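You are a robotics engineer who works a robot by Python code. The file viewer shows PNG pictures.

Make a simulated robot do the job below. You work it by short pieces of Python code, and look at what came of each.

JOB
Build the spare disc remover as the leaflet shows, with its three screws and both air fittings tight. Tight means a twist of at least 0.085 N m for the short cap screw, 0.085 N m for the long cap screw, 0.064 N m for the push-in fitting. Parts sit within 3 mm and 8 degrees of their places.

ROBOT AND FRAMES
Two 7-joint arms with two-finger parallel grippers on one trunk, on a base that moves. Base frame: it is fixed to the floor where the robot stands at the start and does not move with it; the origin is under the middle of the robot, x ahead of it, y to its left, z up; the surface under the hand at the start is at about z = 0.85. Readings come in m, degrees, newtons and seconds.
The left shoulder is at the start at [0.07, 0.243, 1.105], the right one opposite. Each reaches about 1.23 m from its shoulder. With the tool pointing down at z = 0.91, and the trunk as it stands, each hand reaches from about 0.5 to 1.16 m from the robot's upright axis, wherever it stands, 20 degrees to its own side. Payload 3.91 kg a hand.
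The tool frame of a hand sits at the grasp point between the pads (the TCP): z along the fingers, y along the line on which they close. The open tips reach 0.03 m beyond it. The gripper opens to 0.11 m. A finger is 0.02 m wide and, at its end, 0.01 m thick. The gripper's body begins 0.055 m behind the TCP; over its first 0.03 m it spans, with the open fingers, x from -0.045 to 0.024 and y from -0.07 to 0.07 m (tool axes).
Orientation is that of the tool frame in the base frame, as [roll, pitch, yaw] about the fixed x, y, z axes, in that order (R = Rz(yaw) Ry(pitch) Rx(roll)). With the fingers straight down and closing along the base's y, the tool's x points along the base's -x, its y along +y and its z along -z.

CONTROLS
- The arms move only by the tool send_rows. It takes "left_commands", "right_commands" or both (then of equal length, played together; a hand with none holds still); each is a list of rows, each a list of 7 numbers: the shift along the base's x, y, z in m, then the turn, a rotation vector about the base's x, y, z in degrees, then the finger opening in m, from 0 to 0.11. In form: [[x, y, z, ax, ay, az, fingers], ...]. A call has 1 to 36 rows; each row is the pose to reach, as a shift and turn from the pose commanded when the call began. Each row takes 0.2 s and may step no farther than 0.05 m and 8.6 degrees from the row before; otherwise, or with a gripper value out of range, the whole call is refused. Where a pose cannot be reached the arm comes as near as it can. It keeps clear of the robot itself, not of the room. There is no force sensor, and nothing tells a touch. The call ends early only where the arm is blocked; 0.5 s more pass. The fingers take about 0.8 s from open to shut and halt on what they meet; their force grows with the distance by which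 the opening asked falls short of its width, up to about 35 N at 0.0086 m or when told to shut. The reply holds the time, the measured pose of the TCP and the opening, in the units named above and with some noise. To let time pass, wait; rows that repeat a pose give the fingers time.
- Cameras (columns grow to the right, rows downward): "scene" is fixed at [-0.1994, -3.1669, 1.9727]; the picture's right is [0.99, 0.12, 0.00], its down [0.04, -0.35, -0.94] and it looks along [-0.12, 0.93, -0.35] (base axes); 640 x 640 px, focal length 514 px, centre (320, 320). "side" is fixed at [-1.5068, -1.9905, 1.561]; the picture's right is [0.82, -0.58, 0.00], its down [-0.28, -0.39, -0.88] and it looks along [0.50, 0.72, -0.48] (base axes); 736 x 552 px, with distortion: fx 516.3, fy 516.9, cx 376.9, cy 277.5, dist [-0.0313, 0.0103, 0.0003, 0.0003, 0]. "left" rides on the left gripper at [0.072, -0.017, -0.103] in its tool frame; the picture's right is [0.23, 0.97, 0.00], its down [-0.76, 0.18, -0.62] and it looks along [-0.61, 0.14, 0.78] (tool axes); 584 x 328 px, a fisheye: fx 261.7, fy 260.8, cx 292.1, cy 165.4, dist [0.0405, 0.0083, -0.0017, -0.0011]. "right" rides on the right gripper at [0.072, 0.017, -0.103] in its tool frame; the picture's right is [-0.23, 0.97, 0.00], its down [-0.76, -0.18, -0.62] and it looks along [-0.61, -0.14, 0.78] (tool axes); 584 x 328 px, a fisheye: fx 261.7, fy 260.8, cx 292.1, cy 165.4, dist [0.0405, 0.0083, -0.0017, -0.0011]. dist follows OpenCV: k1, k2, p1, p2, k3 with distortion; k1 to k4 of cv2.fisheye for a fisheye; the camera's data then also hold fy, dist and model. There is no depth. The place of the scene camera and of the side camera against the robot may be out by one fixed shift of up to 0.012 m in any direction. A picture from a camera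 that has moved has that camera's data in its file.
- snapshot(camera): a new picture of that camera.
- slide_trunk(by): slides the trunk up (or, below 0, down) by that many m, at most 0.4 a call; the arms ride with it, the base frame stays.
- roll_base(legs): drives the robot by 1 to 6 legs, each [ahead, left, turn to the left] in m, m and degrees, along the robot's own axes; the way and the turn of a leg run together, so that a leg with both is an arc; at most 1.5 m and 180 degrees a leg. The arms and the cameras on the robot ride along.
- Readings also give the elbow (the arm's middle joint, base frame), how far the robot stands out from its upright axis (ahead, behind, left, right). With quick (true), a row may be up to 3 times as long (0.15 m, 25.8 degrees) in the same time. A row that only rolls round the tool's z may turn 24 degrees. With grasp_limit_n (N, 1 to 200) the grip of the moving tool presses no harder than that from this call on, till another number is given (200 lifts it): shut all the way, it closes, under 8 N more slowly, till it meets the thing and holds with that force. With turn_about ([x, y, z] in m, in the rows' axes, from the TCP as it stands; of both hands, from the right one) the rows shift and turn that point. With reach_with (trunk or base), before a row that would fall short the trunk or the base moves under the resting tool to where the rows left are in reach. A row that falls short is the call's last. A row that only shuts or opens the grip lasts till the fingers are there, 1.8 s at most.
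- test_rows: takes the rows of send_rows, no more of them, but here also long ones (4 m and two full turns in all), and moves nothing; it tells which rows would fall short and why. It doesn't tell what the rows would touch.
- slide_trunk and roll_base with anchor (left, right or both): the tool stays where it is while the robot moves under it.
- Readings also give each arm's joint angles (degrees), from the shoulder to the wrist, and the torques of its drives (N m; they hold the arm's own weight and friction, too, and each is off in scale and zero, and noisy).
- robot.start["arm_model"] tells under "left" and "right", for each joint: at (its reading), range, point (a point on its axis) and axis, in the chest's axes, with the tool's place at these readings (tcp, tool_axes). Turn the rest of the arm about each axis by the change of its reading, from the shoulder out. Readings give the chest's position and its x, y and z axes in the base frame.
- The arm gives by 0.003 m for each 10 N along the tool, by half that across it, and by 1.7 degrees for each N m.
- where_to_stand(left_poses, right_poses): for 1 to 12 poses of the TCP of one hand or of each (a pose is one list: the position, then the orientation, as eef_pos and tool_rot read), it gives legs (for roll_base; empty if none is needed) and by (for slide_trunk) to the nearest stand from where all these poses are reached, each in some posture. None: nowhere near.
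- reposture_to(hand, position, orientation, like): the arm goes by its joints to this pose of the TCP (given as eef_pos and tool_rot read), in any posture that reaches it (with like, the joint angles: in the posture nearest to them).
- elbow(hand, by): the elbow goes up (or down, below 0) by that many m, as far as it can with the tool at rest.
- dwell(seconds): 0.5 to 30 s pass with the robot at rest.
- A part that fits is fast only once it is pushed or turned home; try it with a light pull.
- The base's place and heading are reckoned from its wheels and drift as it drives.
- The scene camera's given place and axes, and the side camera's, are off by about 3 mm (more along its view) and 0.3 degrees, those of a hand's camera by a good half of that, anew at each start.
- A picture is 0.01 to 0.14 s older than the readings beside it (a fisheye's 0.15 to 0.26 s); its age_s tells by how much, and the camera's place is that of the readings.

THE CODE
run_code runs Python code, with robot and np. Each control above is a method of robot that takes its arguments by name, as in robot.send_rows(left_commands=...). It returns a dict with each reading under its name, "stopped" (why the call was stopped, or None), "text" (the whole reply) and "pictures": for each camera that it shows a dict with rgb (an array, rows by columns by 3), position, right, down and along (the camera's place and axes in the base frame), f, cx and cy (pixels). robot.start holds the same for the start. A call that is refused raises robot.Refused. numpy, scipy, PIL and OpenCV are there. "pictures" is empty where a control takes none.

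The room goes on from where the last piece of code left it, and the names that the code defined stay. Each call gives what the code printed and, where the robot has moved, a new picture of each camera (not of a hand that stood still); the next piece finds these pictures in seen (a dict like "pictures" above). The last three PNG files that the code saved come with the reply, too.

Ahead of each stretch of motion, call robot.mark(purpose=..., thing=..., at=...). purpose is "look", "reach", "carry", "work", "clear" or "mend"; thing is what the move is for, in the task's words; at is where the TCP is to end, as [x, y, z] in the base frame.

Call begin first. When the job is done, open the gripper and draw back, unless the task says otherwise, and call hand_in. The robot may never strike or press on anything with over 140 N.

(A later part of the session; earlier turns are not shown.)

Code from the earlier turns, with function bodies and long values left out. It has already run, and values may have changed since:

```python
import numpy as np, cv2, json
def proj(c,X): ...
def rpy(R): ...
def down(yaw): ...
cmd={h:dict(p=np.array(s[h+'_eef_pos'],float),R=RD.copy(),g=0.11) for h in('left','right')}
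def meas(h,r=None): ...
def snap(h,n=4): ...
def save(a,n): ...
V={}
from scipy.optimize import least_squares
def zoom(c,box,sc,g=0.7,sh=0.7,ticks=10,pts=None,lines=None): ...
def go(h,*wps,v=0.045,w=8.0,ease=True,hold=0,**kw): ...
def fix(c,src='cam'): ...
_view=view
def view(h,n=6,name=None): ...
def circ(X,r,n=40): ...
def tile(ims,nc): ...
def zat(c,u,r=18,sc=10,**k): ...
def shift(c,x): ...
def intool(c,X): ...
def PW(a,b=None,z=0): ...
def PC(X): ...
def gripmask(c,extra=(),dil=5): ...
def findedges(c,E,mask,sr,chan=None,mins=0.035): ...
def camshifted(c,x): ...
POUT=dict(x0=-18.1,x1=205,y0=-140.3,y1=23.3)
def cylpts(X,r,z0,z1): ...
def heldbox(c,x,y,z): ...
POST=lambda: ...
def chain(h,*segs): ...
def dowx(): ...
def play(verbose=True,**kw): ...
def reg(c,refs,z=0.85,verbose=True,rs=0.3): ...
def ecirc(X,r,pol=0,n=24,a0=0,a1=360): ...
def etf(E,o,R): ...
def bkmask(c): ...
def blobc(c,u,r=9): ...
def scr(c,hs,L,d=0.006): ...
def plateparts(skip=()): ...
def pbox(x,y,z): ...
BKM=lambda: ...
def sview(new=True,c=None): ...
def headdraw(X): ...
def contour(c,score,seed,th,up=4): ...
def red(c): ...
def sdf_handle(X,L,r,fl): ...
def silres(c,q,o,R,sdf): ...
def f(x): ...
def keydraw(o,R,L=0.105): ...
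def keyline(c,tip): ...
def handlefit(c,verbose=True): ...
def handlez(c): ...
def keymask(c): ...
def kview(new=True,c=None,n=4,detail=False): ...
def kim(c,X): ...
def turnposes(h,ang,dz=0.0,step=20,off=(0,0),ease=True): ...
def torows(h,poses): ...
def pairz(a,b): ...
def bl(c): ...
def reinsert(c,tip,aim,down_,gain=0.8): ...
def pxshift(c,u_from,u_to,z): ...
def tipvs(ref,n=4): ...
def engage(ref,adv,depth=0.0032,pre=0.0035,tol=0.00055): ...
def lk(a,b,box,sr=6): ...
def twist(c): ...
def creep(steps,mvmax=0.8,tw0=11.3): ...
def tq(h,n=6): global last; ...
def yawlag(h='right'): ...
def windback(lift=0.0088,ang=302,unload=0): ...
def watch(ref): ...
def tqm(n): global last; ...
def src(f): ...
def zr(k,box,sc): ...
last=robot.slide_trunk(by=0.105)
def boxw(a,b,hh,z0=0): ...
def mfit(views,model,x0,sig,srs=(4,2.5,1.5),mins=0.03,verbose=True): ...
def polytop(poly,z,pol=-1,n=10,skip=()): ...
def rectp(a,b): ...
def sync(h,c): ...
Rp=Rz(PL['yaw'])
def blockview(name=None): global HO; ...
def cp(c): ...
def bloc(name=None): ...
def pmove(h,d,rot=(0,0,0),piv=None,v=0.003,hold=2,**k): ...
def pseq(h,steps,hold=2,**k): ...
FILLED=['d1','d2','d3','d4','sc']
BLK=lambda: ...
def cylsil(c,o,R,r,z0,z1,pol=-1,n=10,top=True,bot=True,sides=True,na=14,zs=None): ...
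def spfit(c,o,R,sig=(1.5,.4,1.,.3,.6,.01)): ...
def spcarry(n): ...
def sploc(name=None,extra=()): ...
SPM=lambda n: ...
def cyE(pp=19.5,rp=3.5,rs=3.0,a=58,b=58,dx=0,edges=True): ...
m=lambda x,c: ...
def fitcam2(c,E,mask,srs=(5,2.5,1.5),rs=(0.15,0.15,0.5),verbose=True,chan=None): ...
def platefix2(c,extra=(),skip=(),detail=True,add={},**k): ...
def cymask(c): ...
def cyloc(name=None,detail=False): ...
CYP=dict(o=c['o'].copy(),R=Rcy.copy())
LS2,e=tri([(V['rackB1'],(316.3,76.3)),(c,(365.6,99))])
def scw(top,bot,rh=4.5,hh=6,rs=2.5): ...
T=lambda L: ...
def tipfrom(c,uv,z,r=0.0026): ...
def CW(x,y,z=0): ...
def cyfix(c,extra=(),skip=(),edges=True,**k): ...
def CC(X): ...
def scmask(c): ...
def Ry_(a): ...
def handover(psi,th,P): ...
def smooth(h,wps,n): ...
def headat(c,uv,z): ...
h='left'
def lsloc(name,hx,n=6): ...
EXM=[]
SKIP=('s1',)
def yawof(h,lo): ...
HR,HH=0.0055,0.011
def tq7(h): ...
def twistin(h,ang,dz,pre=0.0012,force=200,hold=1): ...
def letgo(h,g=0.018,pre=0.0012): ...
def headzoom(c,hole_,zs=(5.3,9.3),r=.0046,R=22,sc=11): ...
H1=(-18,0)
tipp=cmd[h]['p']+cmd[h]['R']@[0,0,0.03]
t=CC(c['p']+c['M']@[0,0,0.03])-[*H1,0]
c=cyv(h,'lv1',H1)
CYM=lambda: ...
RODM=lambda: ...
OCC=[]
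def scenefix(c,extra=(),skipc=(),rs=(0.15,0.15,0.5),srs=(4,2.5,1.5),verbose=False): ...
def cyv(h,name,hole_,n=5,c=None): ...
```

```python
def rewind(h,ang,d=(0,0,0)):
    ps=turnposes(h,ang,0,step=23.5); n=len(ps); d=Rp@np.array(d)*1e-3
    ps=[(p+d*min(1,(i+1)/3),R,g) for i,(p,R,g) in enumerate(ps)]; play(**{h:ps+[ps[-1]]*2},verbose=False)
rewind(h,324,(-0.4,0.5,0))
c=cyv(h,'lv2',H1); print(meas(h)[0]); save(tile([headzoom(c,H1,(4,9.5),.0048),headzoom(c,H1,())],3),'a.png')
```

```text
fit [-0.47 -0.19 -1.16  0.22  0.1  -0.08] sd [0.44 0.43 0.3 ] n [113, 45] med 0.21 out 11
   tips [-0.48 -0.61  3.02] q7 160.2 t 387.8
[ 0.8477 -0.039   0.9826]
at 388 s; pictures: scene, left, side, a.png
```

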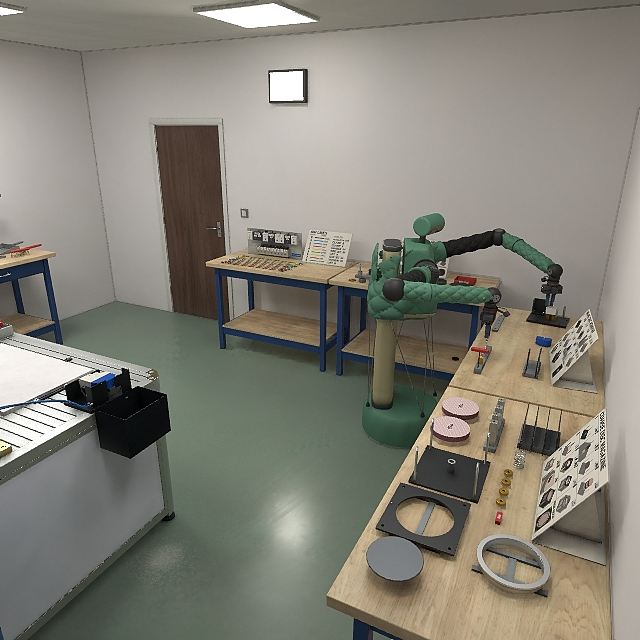

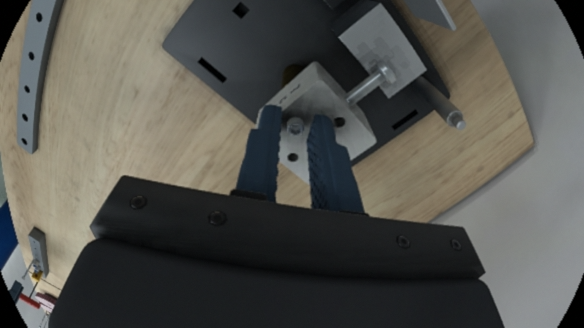

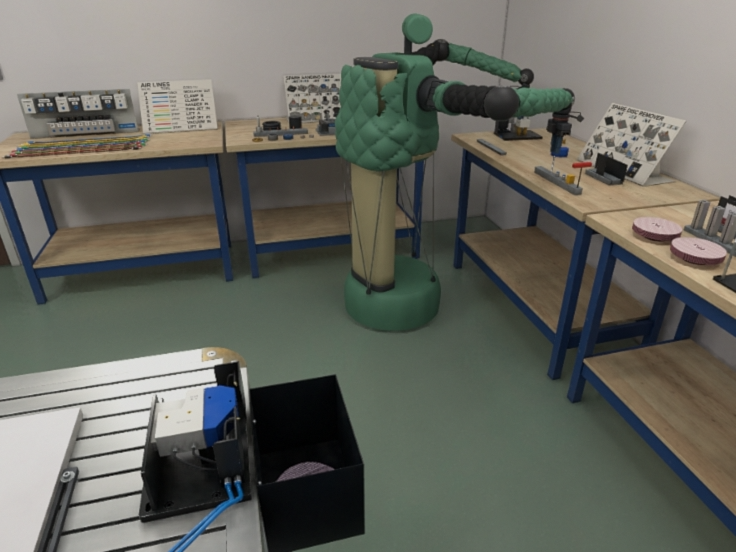

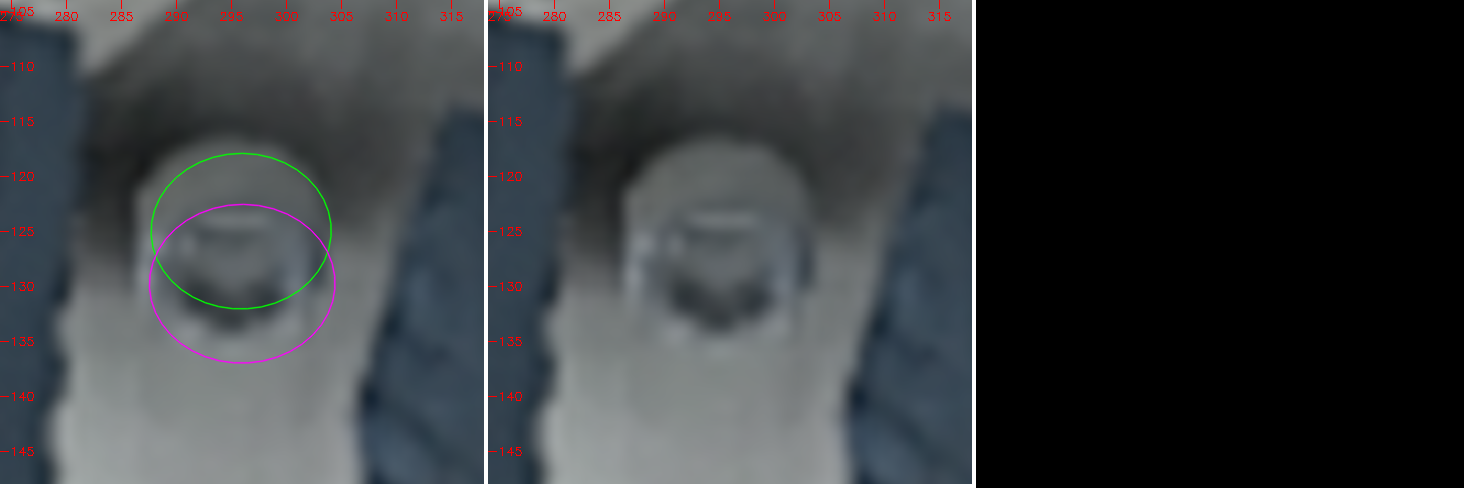

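```python
twistin(h,324,0.0007); letgo(h)
c=cyv(h,'lv3',H1); print(meas(h)[0])
def advance(a,b,hole_,bx):
    """head shift against the cylinder's face between two pictures from the same wrist angle"""
    dh,q=lk(a,b,(286,114,307,138),4); dc,q2=lk(a,b,bx,5); print('   head px',np.round(dh,2),round(q,2),'face px',np.round(dc,2),round(q2,2),'sunk mm',round(float(-(dh[1]-dc[1])/0.82),2))
advance(V['lv1'],c,H1,(250,78,345,103))
save(tile([zoom(V['lv1'],(245,70,350,185),6),zoom(c,(245,70,350,185),6)],2),'a.png')
```

```text
grip 0.0089 0.0089 tq7 0.07 lag (np.float64(-0.11), np.float64(0.1)) stopped None
fit [ 2.14 -1.98 -3.19  0.08 -0.01  0.2 ] sd [0.77 0.65 0.88] n [48, 18] med 0.21 out 1
   tips [ 1.35 -1.34  0.87] q7 -161.8 t 392.8
[ 0.8461 -0.0401  0.9849]
   head px [-0.42  0.96] 0.9 face px [-0.61  1.4 ] 0.95 sunk mm 0.54
at 393 s; pictures: scene, left, side, a.png
```

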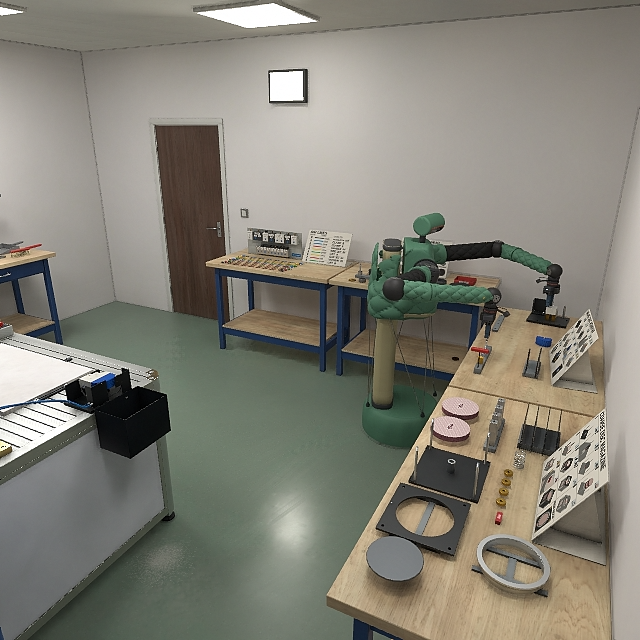

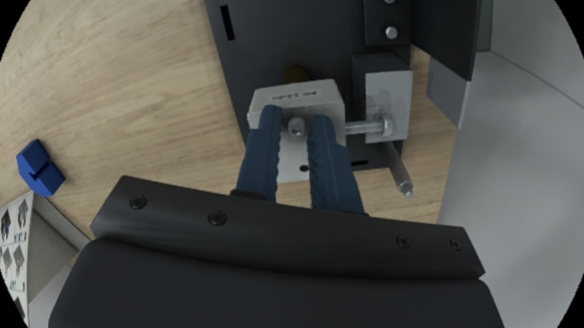

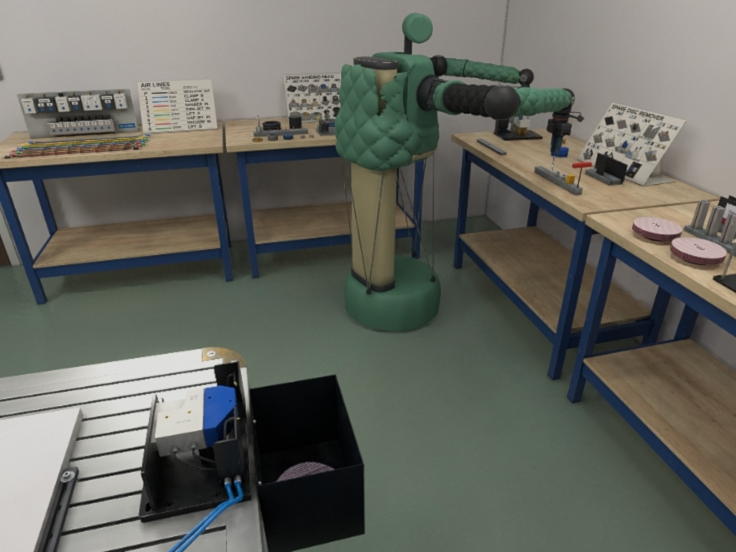

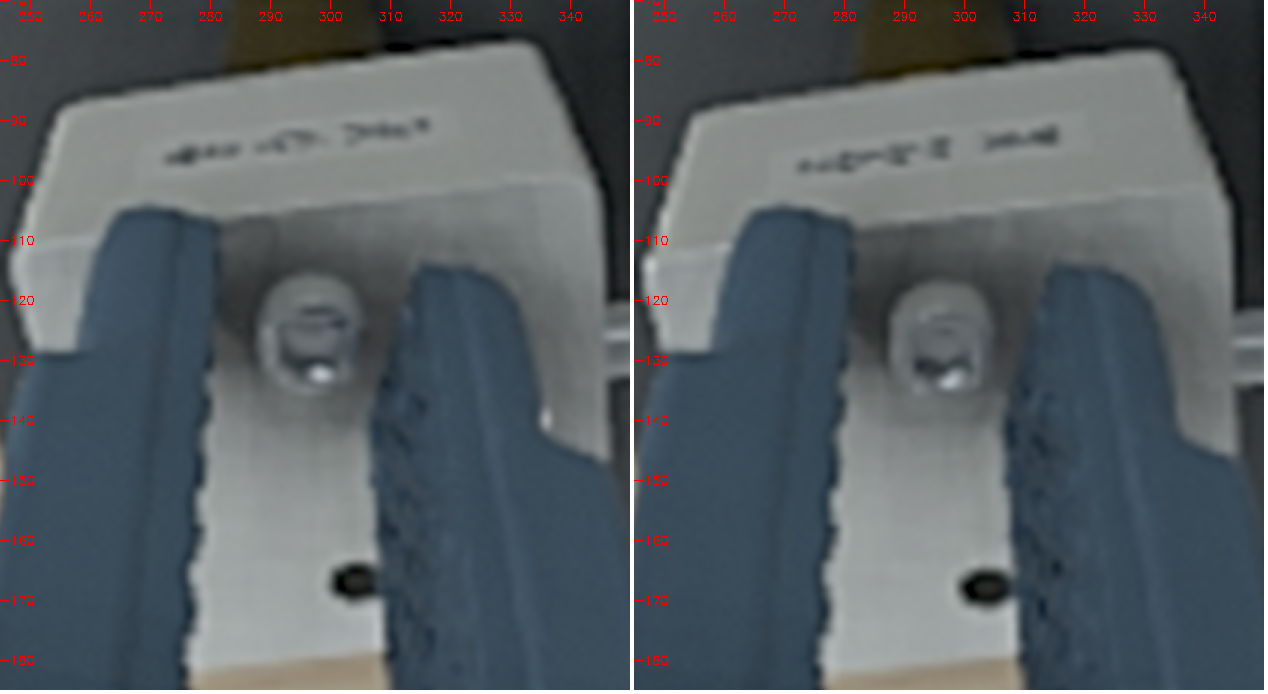

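```python
def cycle(h,hole_,ref,bx,name,ang=324,zt=2.2,dz=0.0008,ref0=None):
    rewind(h,ang); c=cyv(h,name+'a',hole_,4); t=c['t']
    d=np.array([-t[0]*0.5 if abs(t[0])>0.9 else 0,-t[1]*0.5 if abs(t[1])>0.9 else 0,(zt-t[2]) if abs(zt-t[2])>0.5 else 0])
    cmd_p=cmd[h]['p']+Rp@d*1e-3
    go(h,(cmd_p,None,0.0),hold=0,grasp_limit_n=200,verbose=False,ease=False,v=0.01); g=last[h+'_opening']
    ps=turnposes(h,-ang,-dz,step=23); ps=[(p-[0,0,0.0012],R,g_) for p,R,g_ in ps]
    play(**{h:ps+[ps[-1]]},verbose=False); print('   grip',g,last[h+'_opening'],'tq7',tq7(h),'lag',yawlag(h),'stopped',last['stopped'])
    letgo(h); c=cyv(h,name,hole_,4); advance(ref,c,hole_,bx); return c
BXL=(250,78,345,103)
c=cycle(h,H1,V['lv1'],BXL,'lv4',zt=2.4)
c=cycle(h,H1,V['lv1'],BXL,'lv5',zt=2.0)
save(tile([headzoom(V[k],H1,()) for k in('lv1','lv3','lv4','lv5','lv2','lv4a','lv5a')],4),'a.png')
```

```text
fit [-0.84 -2.01 -0.9   0.2   0.16 -0.16] sd [0.45 0.42 0.3 ] n [113, 46] med 0.2 out 10
   tips [ 0.11 -1.48  3.22] q7 160.4 t 396.3
   grip 0.0086 0.0086 tq7 0.05 lag (np.float64(-0.02), np.float64(0.0)) stopped None
fit [ 2.45 -1.12 -4.51  0.1  -0.03  0.02] sd [0.62 0.64 0.84] n [46, 24] med 0.26 out 0
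   tips [ 0.46  0.31 -1.52] q7 -162.1 t 401.4
   head px [-2.9   3.58] 0.84 face px [-2.71  4.14] 0.95 sunk mm 0.68
fit [-1.12 -1.63 -1.55  0.22  0.08 -0.3 ] sd [0.42 0.43 0.29] n [113, 46] med 0.2 out 10
   tips [-0.79 -0.45  0.94] q7 160.4 t 404.9
   grip 0.0089 0.0089 tq7 -0.02 lag (np.float64(-0.12), np.float64(-0.2)) stopped None
fit [ 2.44 -2.9  -4.06  0.09 -0.05  0.12] sd [0.64 0.69 0.93] n [44, 21] med 0.24 out 0
   tips [ 1.42 -0.1  -1.28] q7 -162.1 t 410.1
   head px [-2.7   1.44] 0.84 face px [-2.26  2.58] 0.94 sunk mm 1.39
at 410 s; pictures: scene, side, a.png
```

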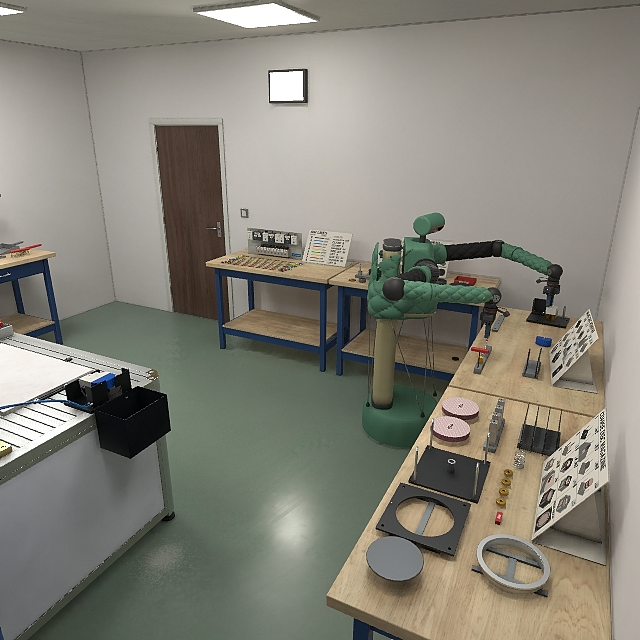

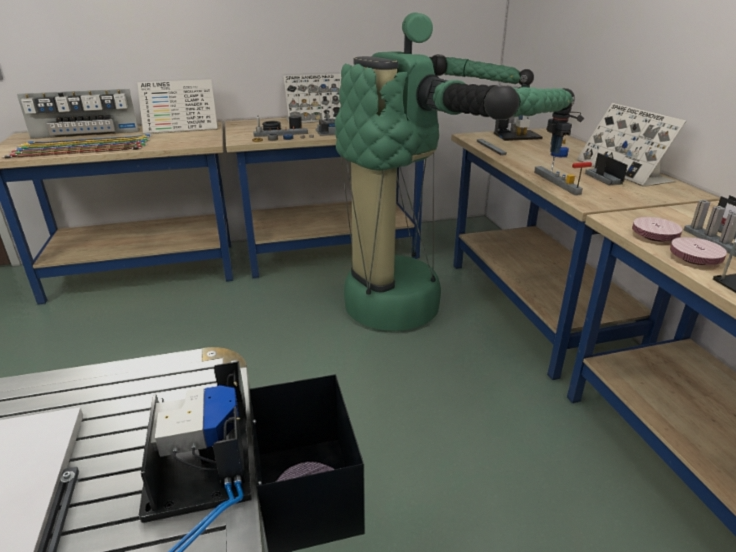

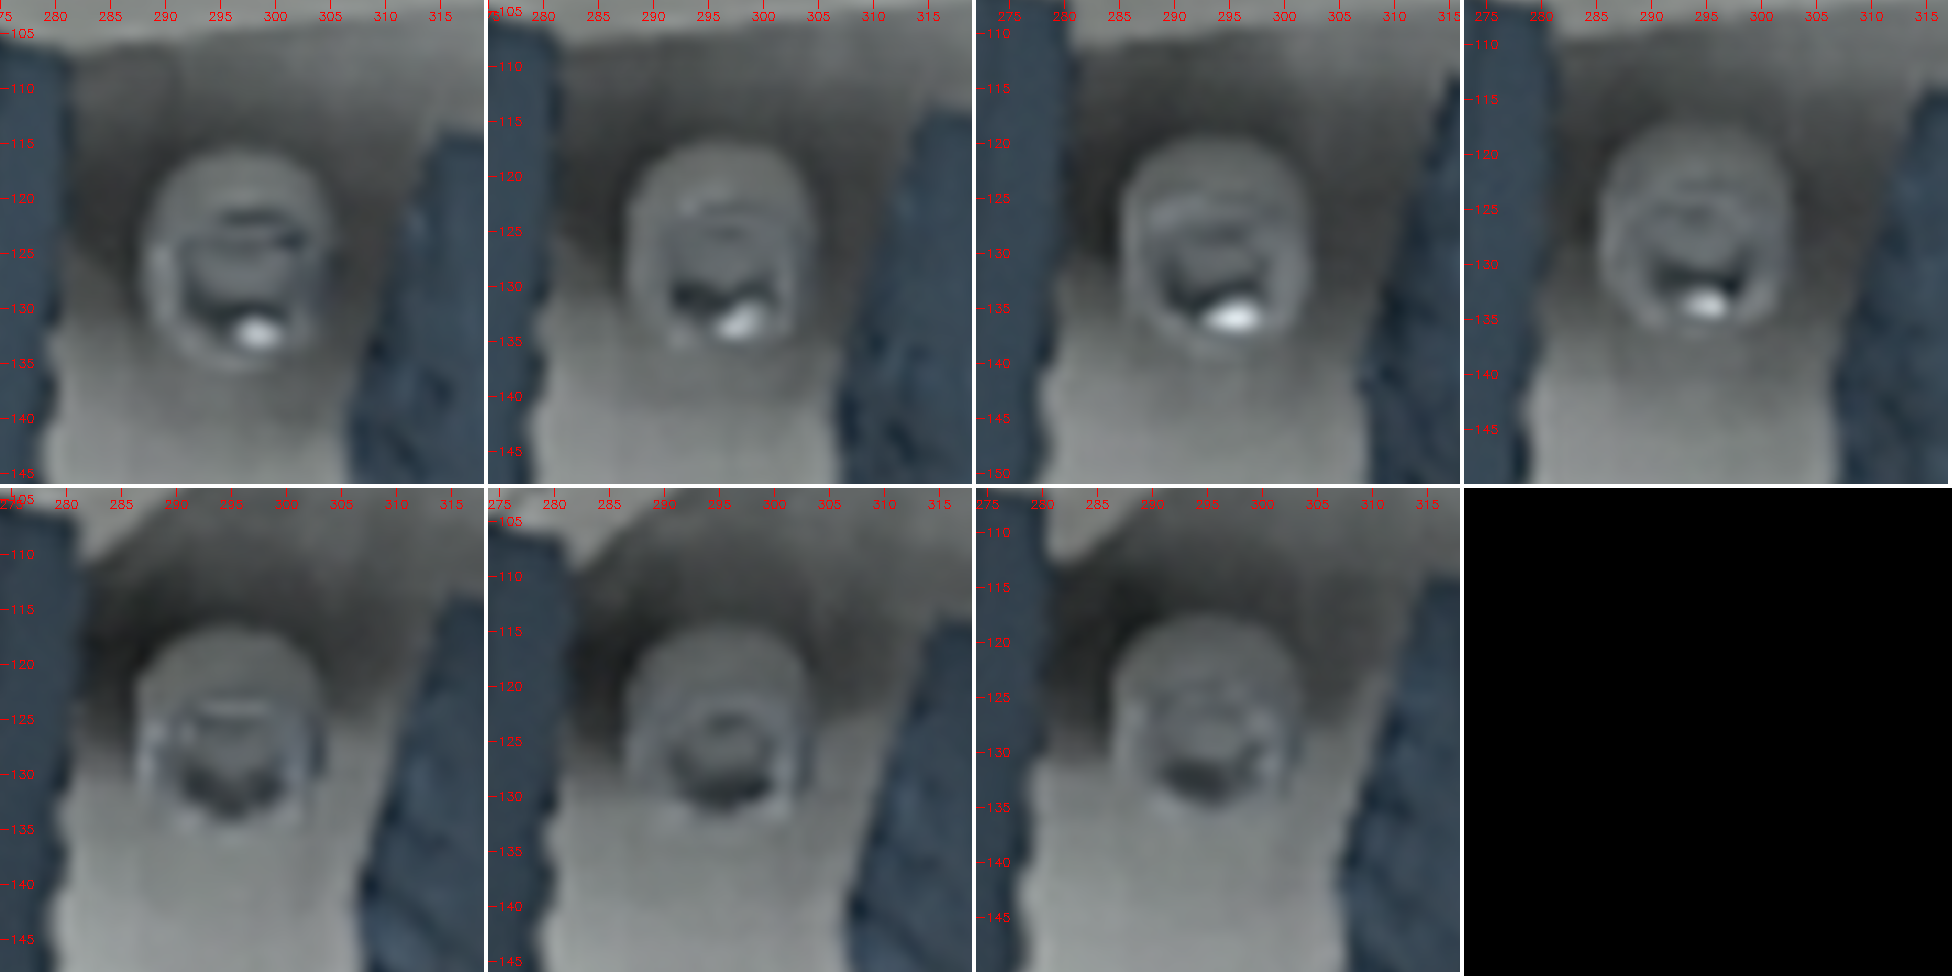

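```python
def vedge(c,u0,u1,v0,v1,pol):
    I=np.asarray(c['rgb'],np.float32).mean(2); out=[]
    for u in range(u0,u1+1):
        pr=cv2.resize(I[v0:v1,u][:,None],None,fx=1,fy=20,interpolation=cv2.INTER_CUBIC)[:,0]; ys=v0+(np.arange(len(pr))+.5)/20-.5
        g=np.gradient(cv2.GaussianBlur(pr[:,None],(0,0),10)[:,0])*pol; out.append(ys[20:-20][g[20:-20].argmax()])
    return np.array(out)
def headh(c):
    hs=vedge(c,289,302,112,123,1); uu=np.arange(289,303); co=np.polyfit(uu,hs,2); u0=-co[1]/2/co[0]; vh=np.polyval(co,u0)
    ve=np.polyval(np.polyfit(np.arange(286,308),vedge(c,286,307,101,114,-1),1),u0)
    I=np.asarray(c['rgb'],np.float32); c2=dict(rgb=np.repeat((I[...,0]-I[...,2])[...,None],3,2))
    vf=np.polyval(np.polyfit(np.arange(281,306),vedge(c2,281,305,174,190,1),1),u0)
    return round(u0,2),round(vh,2),round(ve,2),round(vf,2),round(((vh-ve)/(vf-ve))*76/0.78,2)
for k in('lv1','lv3','lv4','lv5'): print(k,headh(V[k]))
```

```text
lv1 (np.float64(296.89), np.float64(115.81), np.float64(104.65), np.float64(179.77), np.float64(14.48))
lv3 (np.float64(296.6), np.float64(116.94), np.float64(106.37), np.float64(180.55), np.float64(13.88))
lv4 (np.float64(293.67), np.float64(119.82), np.float64(109.81), np.float64(184.34), np.float64(13.09))
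lv5 (np.float64(293.66), np.float64(117.42), np.float64(107.93), np.float64(183.07), np.float64(12.3))
at 410 s; pictures: none, as the robot has not moved
```

```python
def cycle2(h,hole_,name,ang=324,zt=2.0,dz=0.0006,parts=1,pre=0.0008):
    rewind(h,ang); c=cyv(h,name+'a',hole_,4); t=c['t']; z0=tq7(h)
    d=np.array([-t[0]*0.5 if abs(t[0])>0.9 else 0,-t[1]*0.5 if abs(t[1])>0.9 else 0,(zt-t[2])*0.8 if abs(zt-t[2])>0.5 else 0])
    go(h,(cmd[h]['p']+Rp@d*1e-3,None,0.0),hold=0,grasp_limit_n=200,verbose=False,ease=False,v=0.01); g=last[h+'_opening']; print('   idle tq7',z0,tq7(h))
    ps=turnposes(h,-ang,-dz,step=23); ps=[(p-[0,0,pre],R,g_) for p,R,g_ in ps]
    play(**{h:ps+[ps[-1]]},verbose=False); print('   grip',g,last[h+'_opening'],'tq7',tq7(h),'lag',yawlag(h),'stopped',last['stopped'])
    letgo(h,pre=pre); c=cyv(h,name,hole_,4); return c
c=cycle2(h,H1,'lv6',zt=1.9); print(headh(c))
```

```text
fit [ 0.39 -1.36 -1.61  0.2   0.12 -0.56] sd [0.44 0.43 0.3 ] n [113, 44] med 0.21 out 7
   tips [-0.46  0.13  0.93] q7 160.6 t 413.5
   idle tq7 0.09 0.02
   grip 0.0084 0.0084 tq7 -0.12 lag (np.float64(0.0), np.float64(0.0)) stopped None
fit [ 2.89 -2.58 -1.73  0.03 -0.    0.19] sd [0.67 0.6  0.86] n [44, 21] med 0.19 out 0
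   tips [ 1.22 -0.56  0.01] q7 -162.0 t 418.8
(np.float64(230.93), np.float64(114.69), np.float64(115.12), np.float64(188.13), np.float64(-0.57))
at 419 s; pictures: scene, side
```

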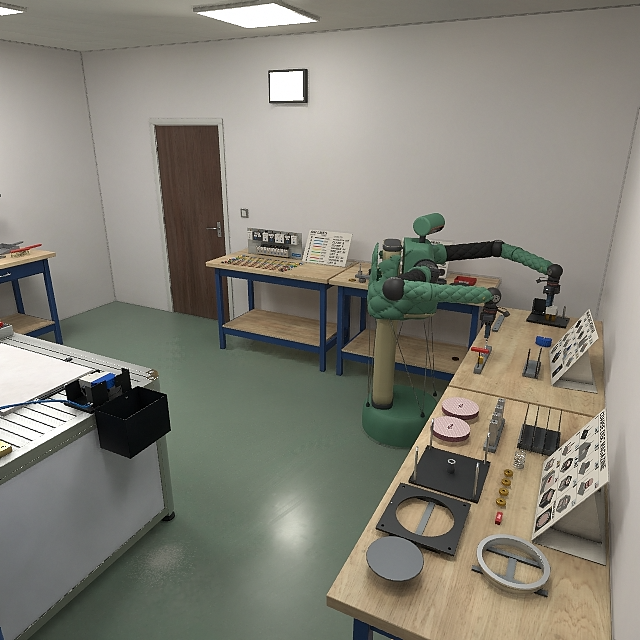

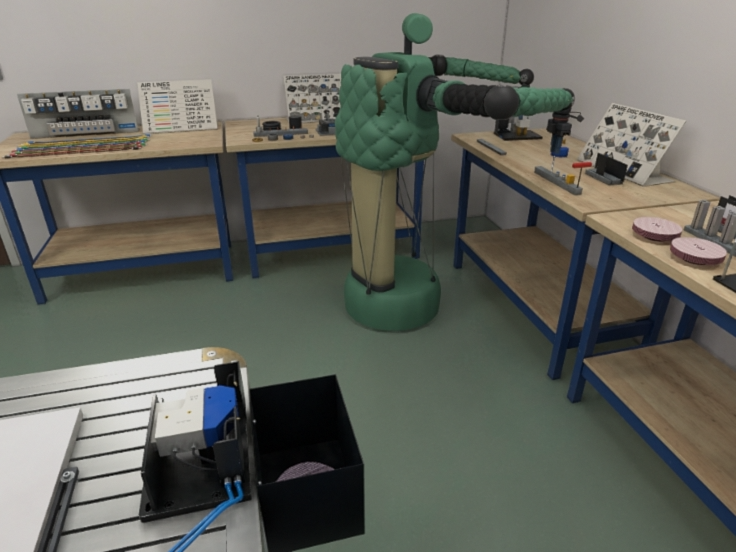

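```python
save(tile([zoom(V[k],(275,98,320,143),11,g=0.6) for k in('lv1','lv4','lv5','lv6')],4),'a.png')
def headh(c,v0=None):
    ve_=vedge(c,286,307,100,114,-1); ce=np.polyfit(np.arange(286,308),ve_,1); b=int(np.polyval(ce,296))
    I=np.asarray(c['rgb'],np.float32).mean(2); row=I[b+16:b+21].mean(0); g=np.gradient(row); ul=283+np.argmax(g[283:292]); ur=298+np.argmin(g[298:308]); um=int(round((ul+ur)/2))
    hs=vedge(c,um-3,um+3,b+4,b+15,1); vh=np.mean(hs-0.06*np.arange(-3,4)**2)
    I=np.asarray(c['rgb'],np.float32); c2=dict(rgb=np.repeat((I[...,0]-I[...,2])[...,None],3,2))
    vf=np.polyval(np.polyfit(np.arange(281,306),vedge(c2,281,305,174,190,1),1),um); ve=np.polyval(ce,um)
    return um,np.round([vh,ve,vf,((vh-ve)/(vf-ve))*76/0.78],2)
for k in('lv1','lv3','lv4','lv5','lv6'): print(k,headh(V[k]))
```

```text
lv1 (297, array([115.86, 104.64, 179.76,  14.55]))
lv3 (296, array([117.05, 106.43, 180.61,  13.95]))
lv4 (294, array([119.59, 109.77, 184.3 ,  12.84]))
lv5 (294, array([117.48, 107.89, 183.03,  12.44]))
lv6 (295, array([118.46, 107.11, 181.83,  14.79]))
at 419 s; pictures: a.png
```

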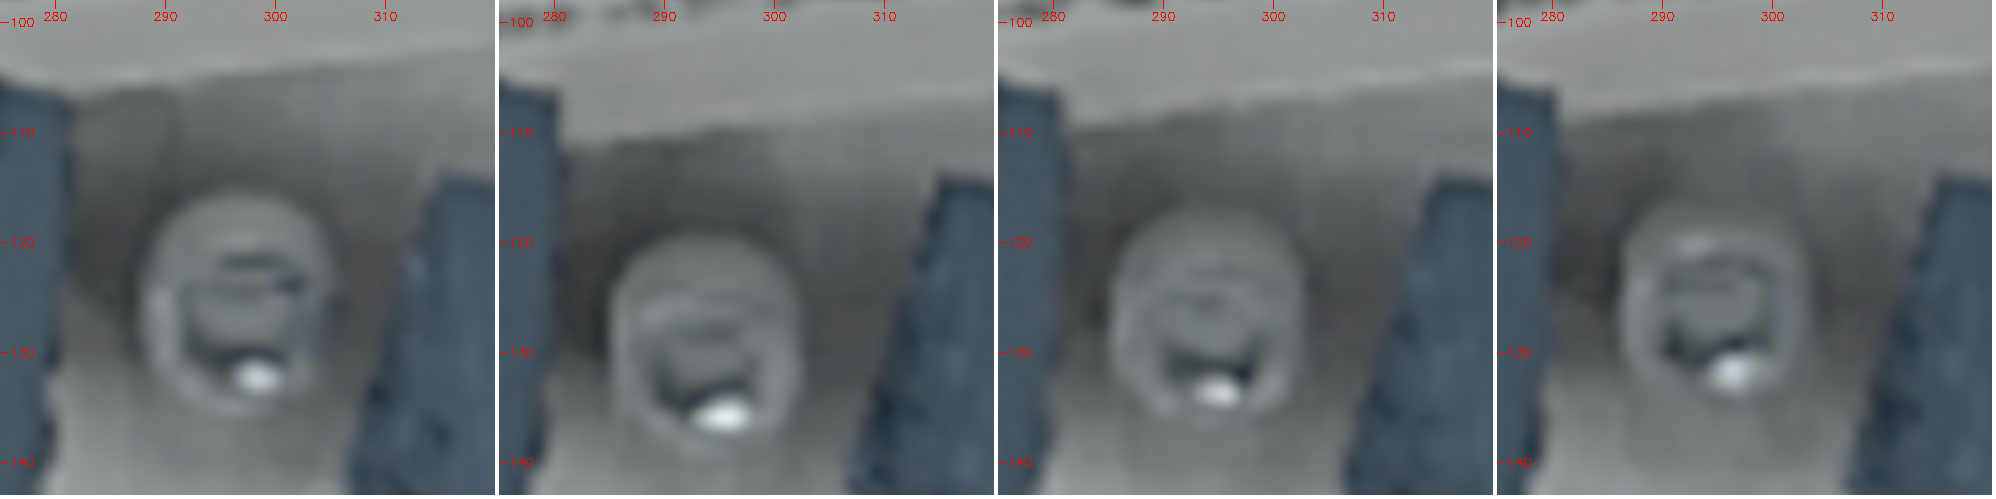

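```python
def finalstroke(h,hole_,name,pieces,ang=324,zt=1.6,pre=0.0003,rew=True):
    if rew: rewind(h,ang)
    c=cyv(h,name+'a',hole_,4); t=c['t']; z0=tq7(h)
    d=np.array([-t[0]*0.5 if abs(t[0])>0.9 else 0,-t[1]*0.5 if abs(t[1])>0.9 else 0,(zt-t[2])*0.8 if abs(zt-t[2])>0.5 else 0])
    go(h,(cmd[h]['p']+Rp@d*1e-3,None,0.0),hold=0,grasp_limit_n=200,verbose=False,ease=False,v=0.01); print('   idle tq7',z0,tq7(h),'grip',last[h+'_opening'],'lag',yawlag(h))
    more(h,pieces,pre)
def more(h,pieces,pre=0):
    for a in pieces:
        ps=turnposes(h,-a,-pre,step=23,ease=False); pre=0
        play(**{h:ps+[ps[-1]]},verbose=False); print('   turned',a,'q7',last[h+'_joint angles'][6],'tq7',tq7(h),'lag',yawlag(h),'grip',last[h+'_opening'])
finalstroke(h,H1,'lv7',[46,46,46])
```

```text
fit [-0.08  0.18 -0.27  0.23  0.09 -0.23] sd [0.43 0.44 0.3 ] n [113, 46] med 0.2 out 10
   tips [-1.51 -0.75  1.35] q7 160.7 t 422.3
   idle tq7 0.1 0.01 grip 0.0083 lag (np.float64(0.06), np.float64(0.1))
   turned 46 q7 115.0 tq7 0.23 lag (np.float64(0.05), np.float64(0.1)) grip 0.0075
   turned 46 q7 69.5 tq7 0.0 lag (np.float64(0.14), np.float64(0.2)) grip 0.0075
   turned 46 q7 23.7 tq7 -0.02 lag (np.float64(0.2), np.float64(0.2)) grip 0.0076
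at 426 s; pictures: scene, left, side
```

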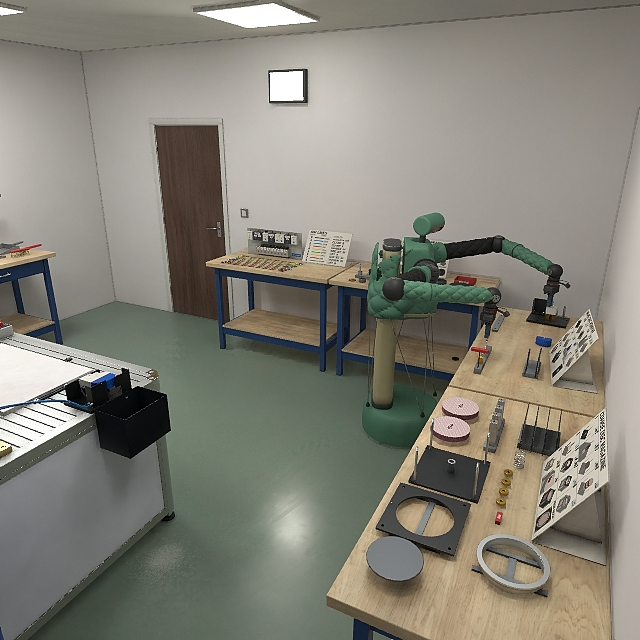

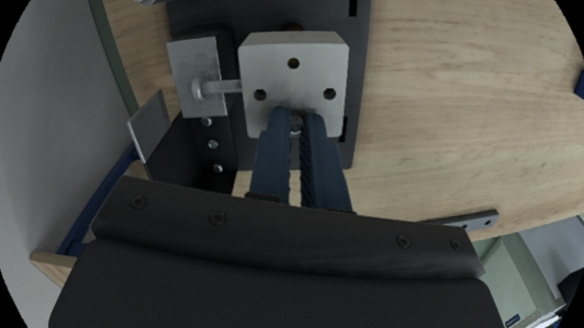

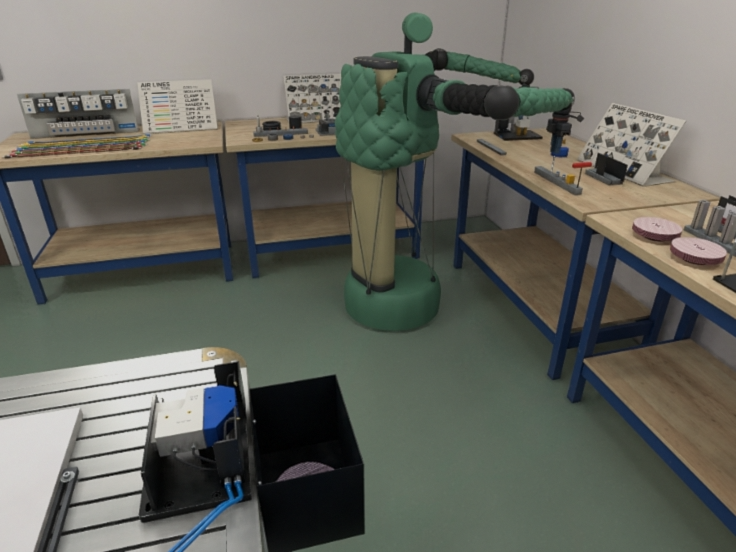

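```python
ims=[zoom(snap(h,6),(280,110,310,145),11,g=0.5)]
for a in (23,23,46,46,48):
    more(h,[a]); ims.append(zoom(snap(h,6),(280,110,310,145),11,g=0.5))
letgo(h,pre=0.0005); c=cyv(h,'lv7',H1,5); print(headh(c))
save(tile(ims,6),'a.png')
save(tile([zoom(V[k],(275,98,320,143),11,g=0.6) for k in('lv4','lv5','lv6','lv7')],4),'b.png')
```

```text
turned 23 q7 0.6 tq7 -0.13 lag (np.float64(-0.18), np.float64(-0.2)) grip 0.0087
   turned 23 q7 -22.0 tq7 0.16 lag (np.float64(0.22), np.float64(0.1)) grip 0.0079
   turned 46 q7 -67.9 tq7 0.05 lag (np.float64(0.18), np.float64(0.3)) grip 0.0085
   turned 46 q7 -113.7 tq7 -0.07 lag (np.float64(0.25), np.float64(0.2)) grip 0.008
   turned 48 q7 -161.7 tq7 -0.07 lag (np.float64(0.29), np.float64(0.3)) grip 0.0076
fit [ 1.65 -2.03 -3.47  0.06 -0.01  0.08] sd [0.56 0.56 0.74] n [47, 22] med 0.19 out 0
   tips [ 1.9  -0.36 -1.3 ] q7 -161.8 t 430.5
(294, array([118.55, 107.  , 182.62,  14.88]))
at 431 s; pictures: scene, left, side, b.png
```

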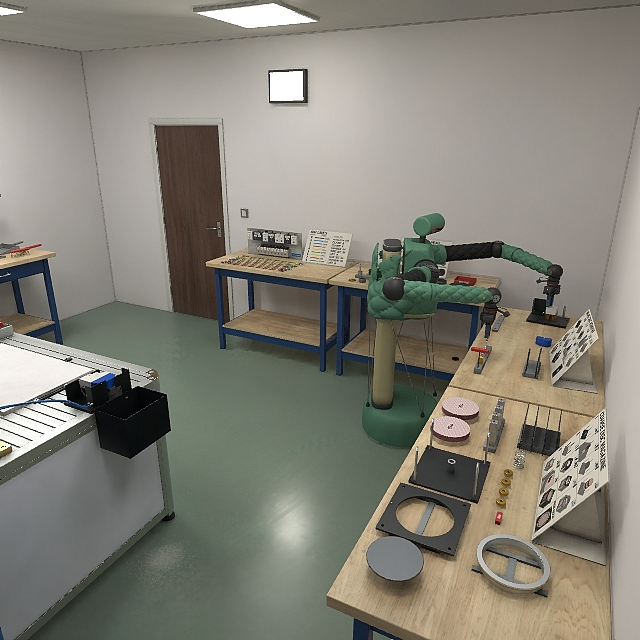

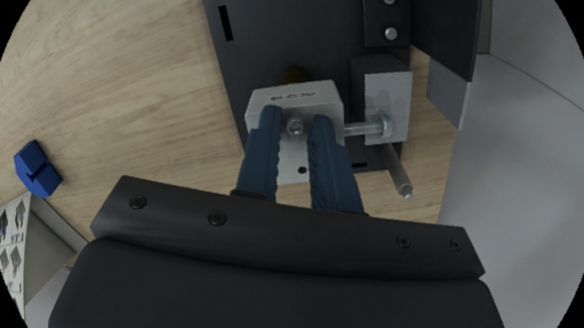

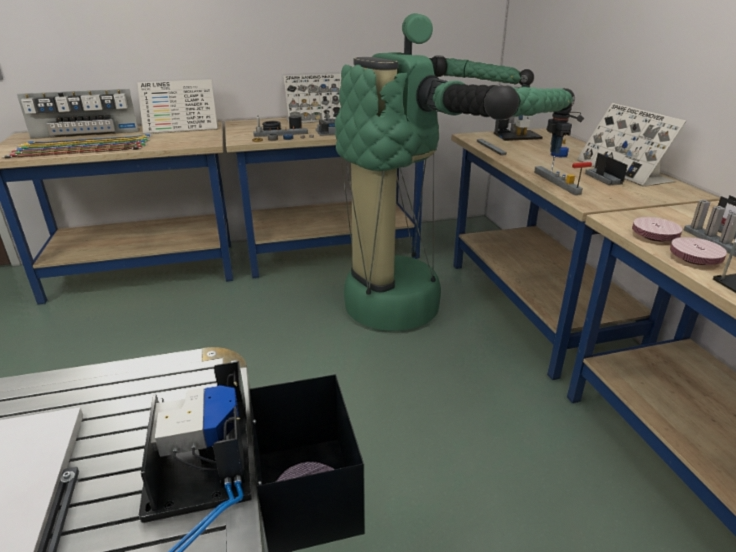

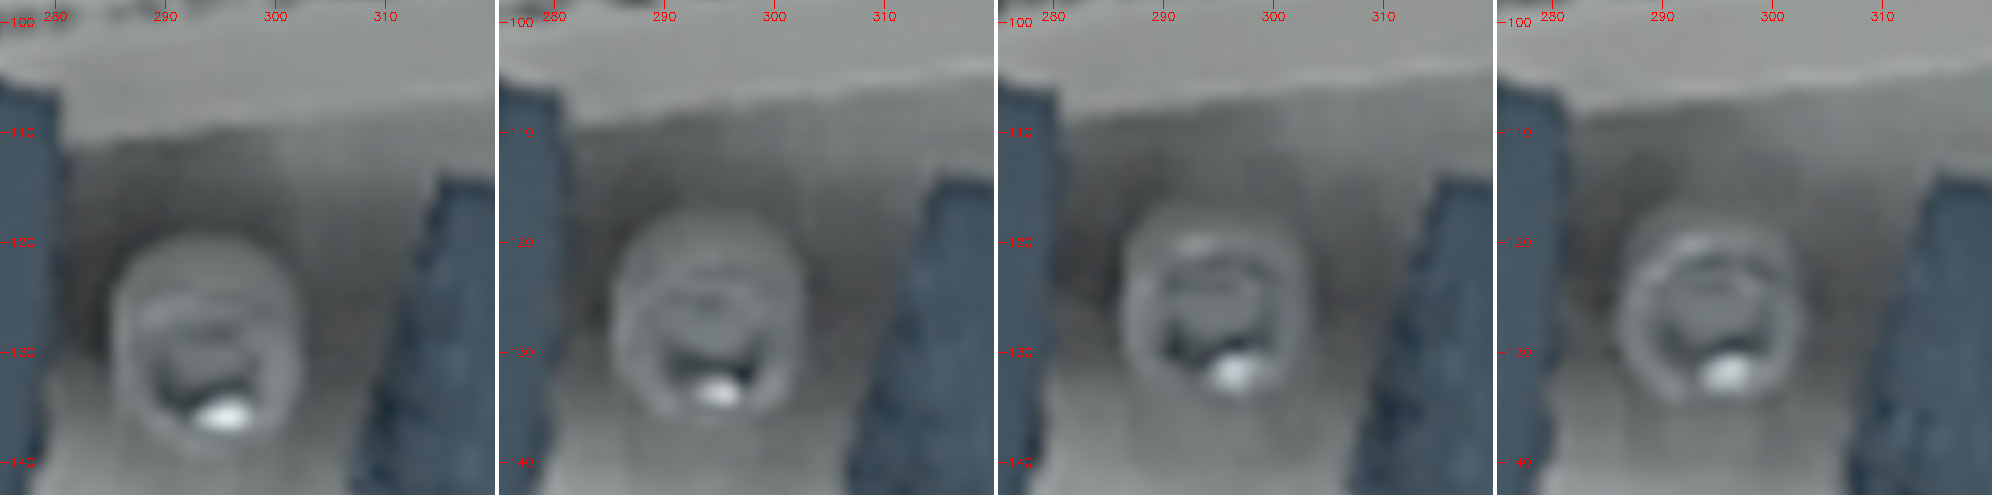

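```python
LSREF=V['lv7']
p=cmd[h]['p'].copy(); pk=PW(70,220,190)
robot.mark(purpose='clear',thing='long cap screw',at=list(map(float,pk)))
ps=chain(h,([(p+[0,0,0.02],None,None)],dict(v=0.02,ease=False)),([(p+Rp@[0,0.03,0.06],down(-38),None),(pk,down(-24.8),None)],dict(v=0.044)))
r=robot.test_rows(left_commands=torows(h,ps)); print(r['text'][:300],len(ps))
if 'every row' in r['text']:
    play(left=ps+[ps[-1]]); cl=view('left',6,'Lpark2')
h='right'; c=view(h,5,'lt2'); reg(c,[V['ls1'],V['ls4'],V['lt1']],0.85); print(intool(c,LS2)*1e3)
save(zoom(c,(325,25,485,95),8),'a.png')
```

```text
every row is in reach 10
left pos [0.9546 0.2423 1.0592] err mm [-0.5 -0.2  5.2] rot err [-0.   0.1  0. ] open 0.0177 q [98.0, 35.1, -94.5, 73.2, -83.8, 91.6, -166.8] t 433.0
cam-tool [0.9533 0.2417 1.0589] vs reading mm [-1.3 -0.6 -0.3] vs cmd [-1.8 -0.8  4.9] rot [-0.11  0.17  0.04]
cam-tool [ 0.3697 -0.6424  0.9972] vs reading mm [ 0.7  0.1 -0.6] vs cmd [ 0.4 -0.8 -0.6] rot [0.34 0.03 0.11]
reg [-2.54  0.65  0.62  0.06 -0.1  -0.07] sd [0.04 0.03 0.02] n 422 rms 0.7 tool [ 0.3674 -0.6416  0.9977] true-raw [ 358.6 -658.2 1059.7]
[ 1.8628 -0.2773 43.9257]
at 433 s; pictures: scene, left, side, a.png
```

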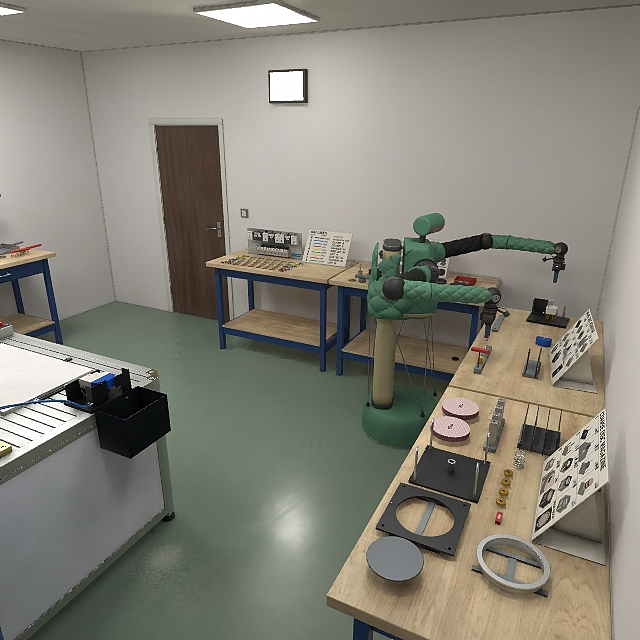

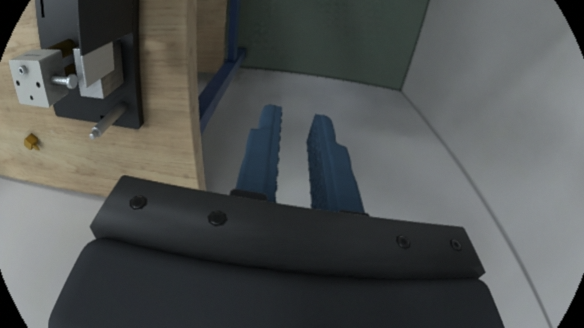

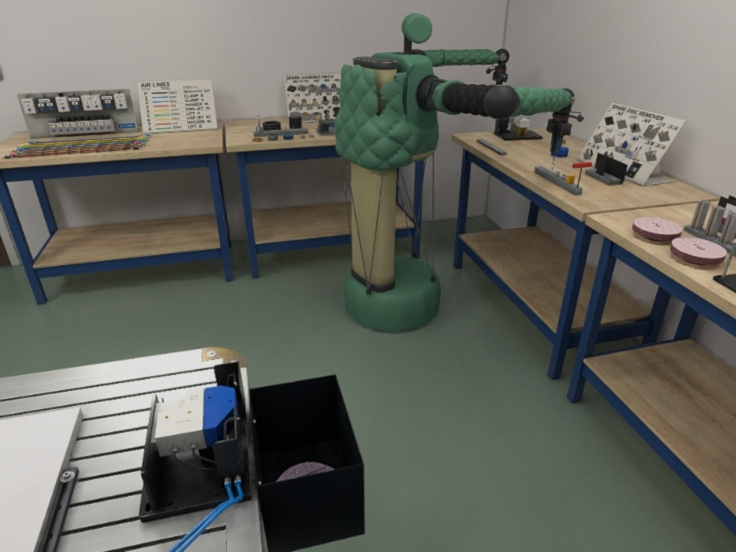

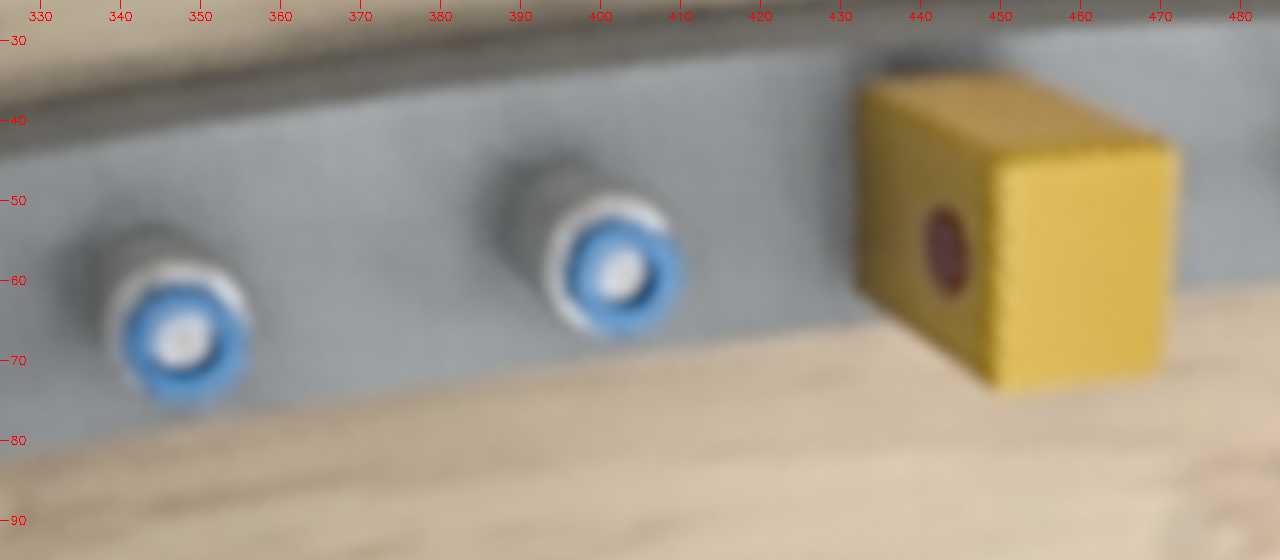

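```python
sync(h,c); g=LS2+[0,0,0.0065]
robot.mark(purpose='reach',thing='long cap screw',at=list(map(float,g)))
ps=smooth(h,[(g+[0,0,0.026],None,0.021),(g,None,0.02)],7); play(right=ps+[ps[-1]]*1)
c=view('right',4,'lt3'); reg(c,[V['ls1'],V['ls2'],V['lt2']],0.85); e=intool(c,LS2); print('head in tool',e*1e3)
if abs(e[0])>0.002 or abs(e[1])>0.001:
    go(h,(cmd[h]['p']+(g-c['p'])*[0.8,0.8,0],None,0.016),ease=False,hold=1,verbose=False)
go(h,(None,None,0.0),hold=1,grasp_limit_n=20)
c=view('right',6,'lt4'); reg(c,[V['ls2'],V['ls3'],V['lt3']],0.85); HEAD=intool(c,LS2); print('head in tool',HEAD*1e3)
save(zoom(c,(255,75,330,165),10,lines=[scw(LS2,LS2*[1,1,0]+[0,0,0.8768])]),'a.png')
```

```text
right pos [ 0.3713 -0.6412  0.9603] err mm [ 2.   0.4 -0. ] rot err [-0.2  0.3  0.2] open 0.0204 q [71.2, 115.4, -79.6, 131.8, 91.2, -79.6, -143.0] t 434.7
cam-tool [ 0.3707 -0.6404  0.9596] vs reading mm [-0.6  0.8 -0.7] vs cmd [ 1.4  1.2 -0.7] rot [-0.04  0.25  0.1 ]
reg [-1.48 -1.01  0.43  0.12 -0.09 -0.03] sd [0.05 0.04 0.02] n 282 rms 0.8 tool [ 0.3694 -0.6411  0.9601] true-raw [ 358.7 -657.8 1059.5]
head in tool [0.0681 0.4907 6.2492]
right pos [ 0.371  -0.6416  0.9603] err mm [ 1.7  0.  -0. ] rot err [ 0.2  0.  -0.1] open 0.0085 q [71.2, 115.6, -79.7, 131.8, 91.4, -79.2, -143.3] t 436.3
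cam-tool [ 0.3718 -0.641   0.9605] vs reading mm [0.8 0.6 0.2] vs cmd [2.5 0.6 0.2] rot [ 0.09 -0.03  0.01]
reg [-1.89 -0.38 -1.17  0.29 -0.1   0.05] sd [0.04 0.04 0.02] n 295 rms 0.76 tool [ 0.3701 -0.641   0.9595] true-raw [ 359.4 -657.6 1058.9]
head in tool [-0.4864  0.9039  5.6342]
at 436 s; pictures: scene, right, side, a.png
```

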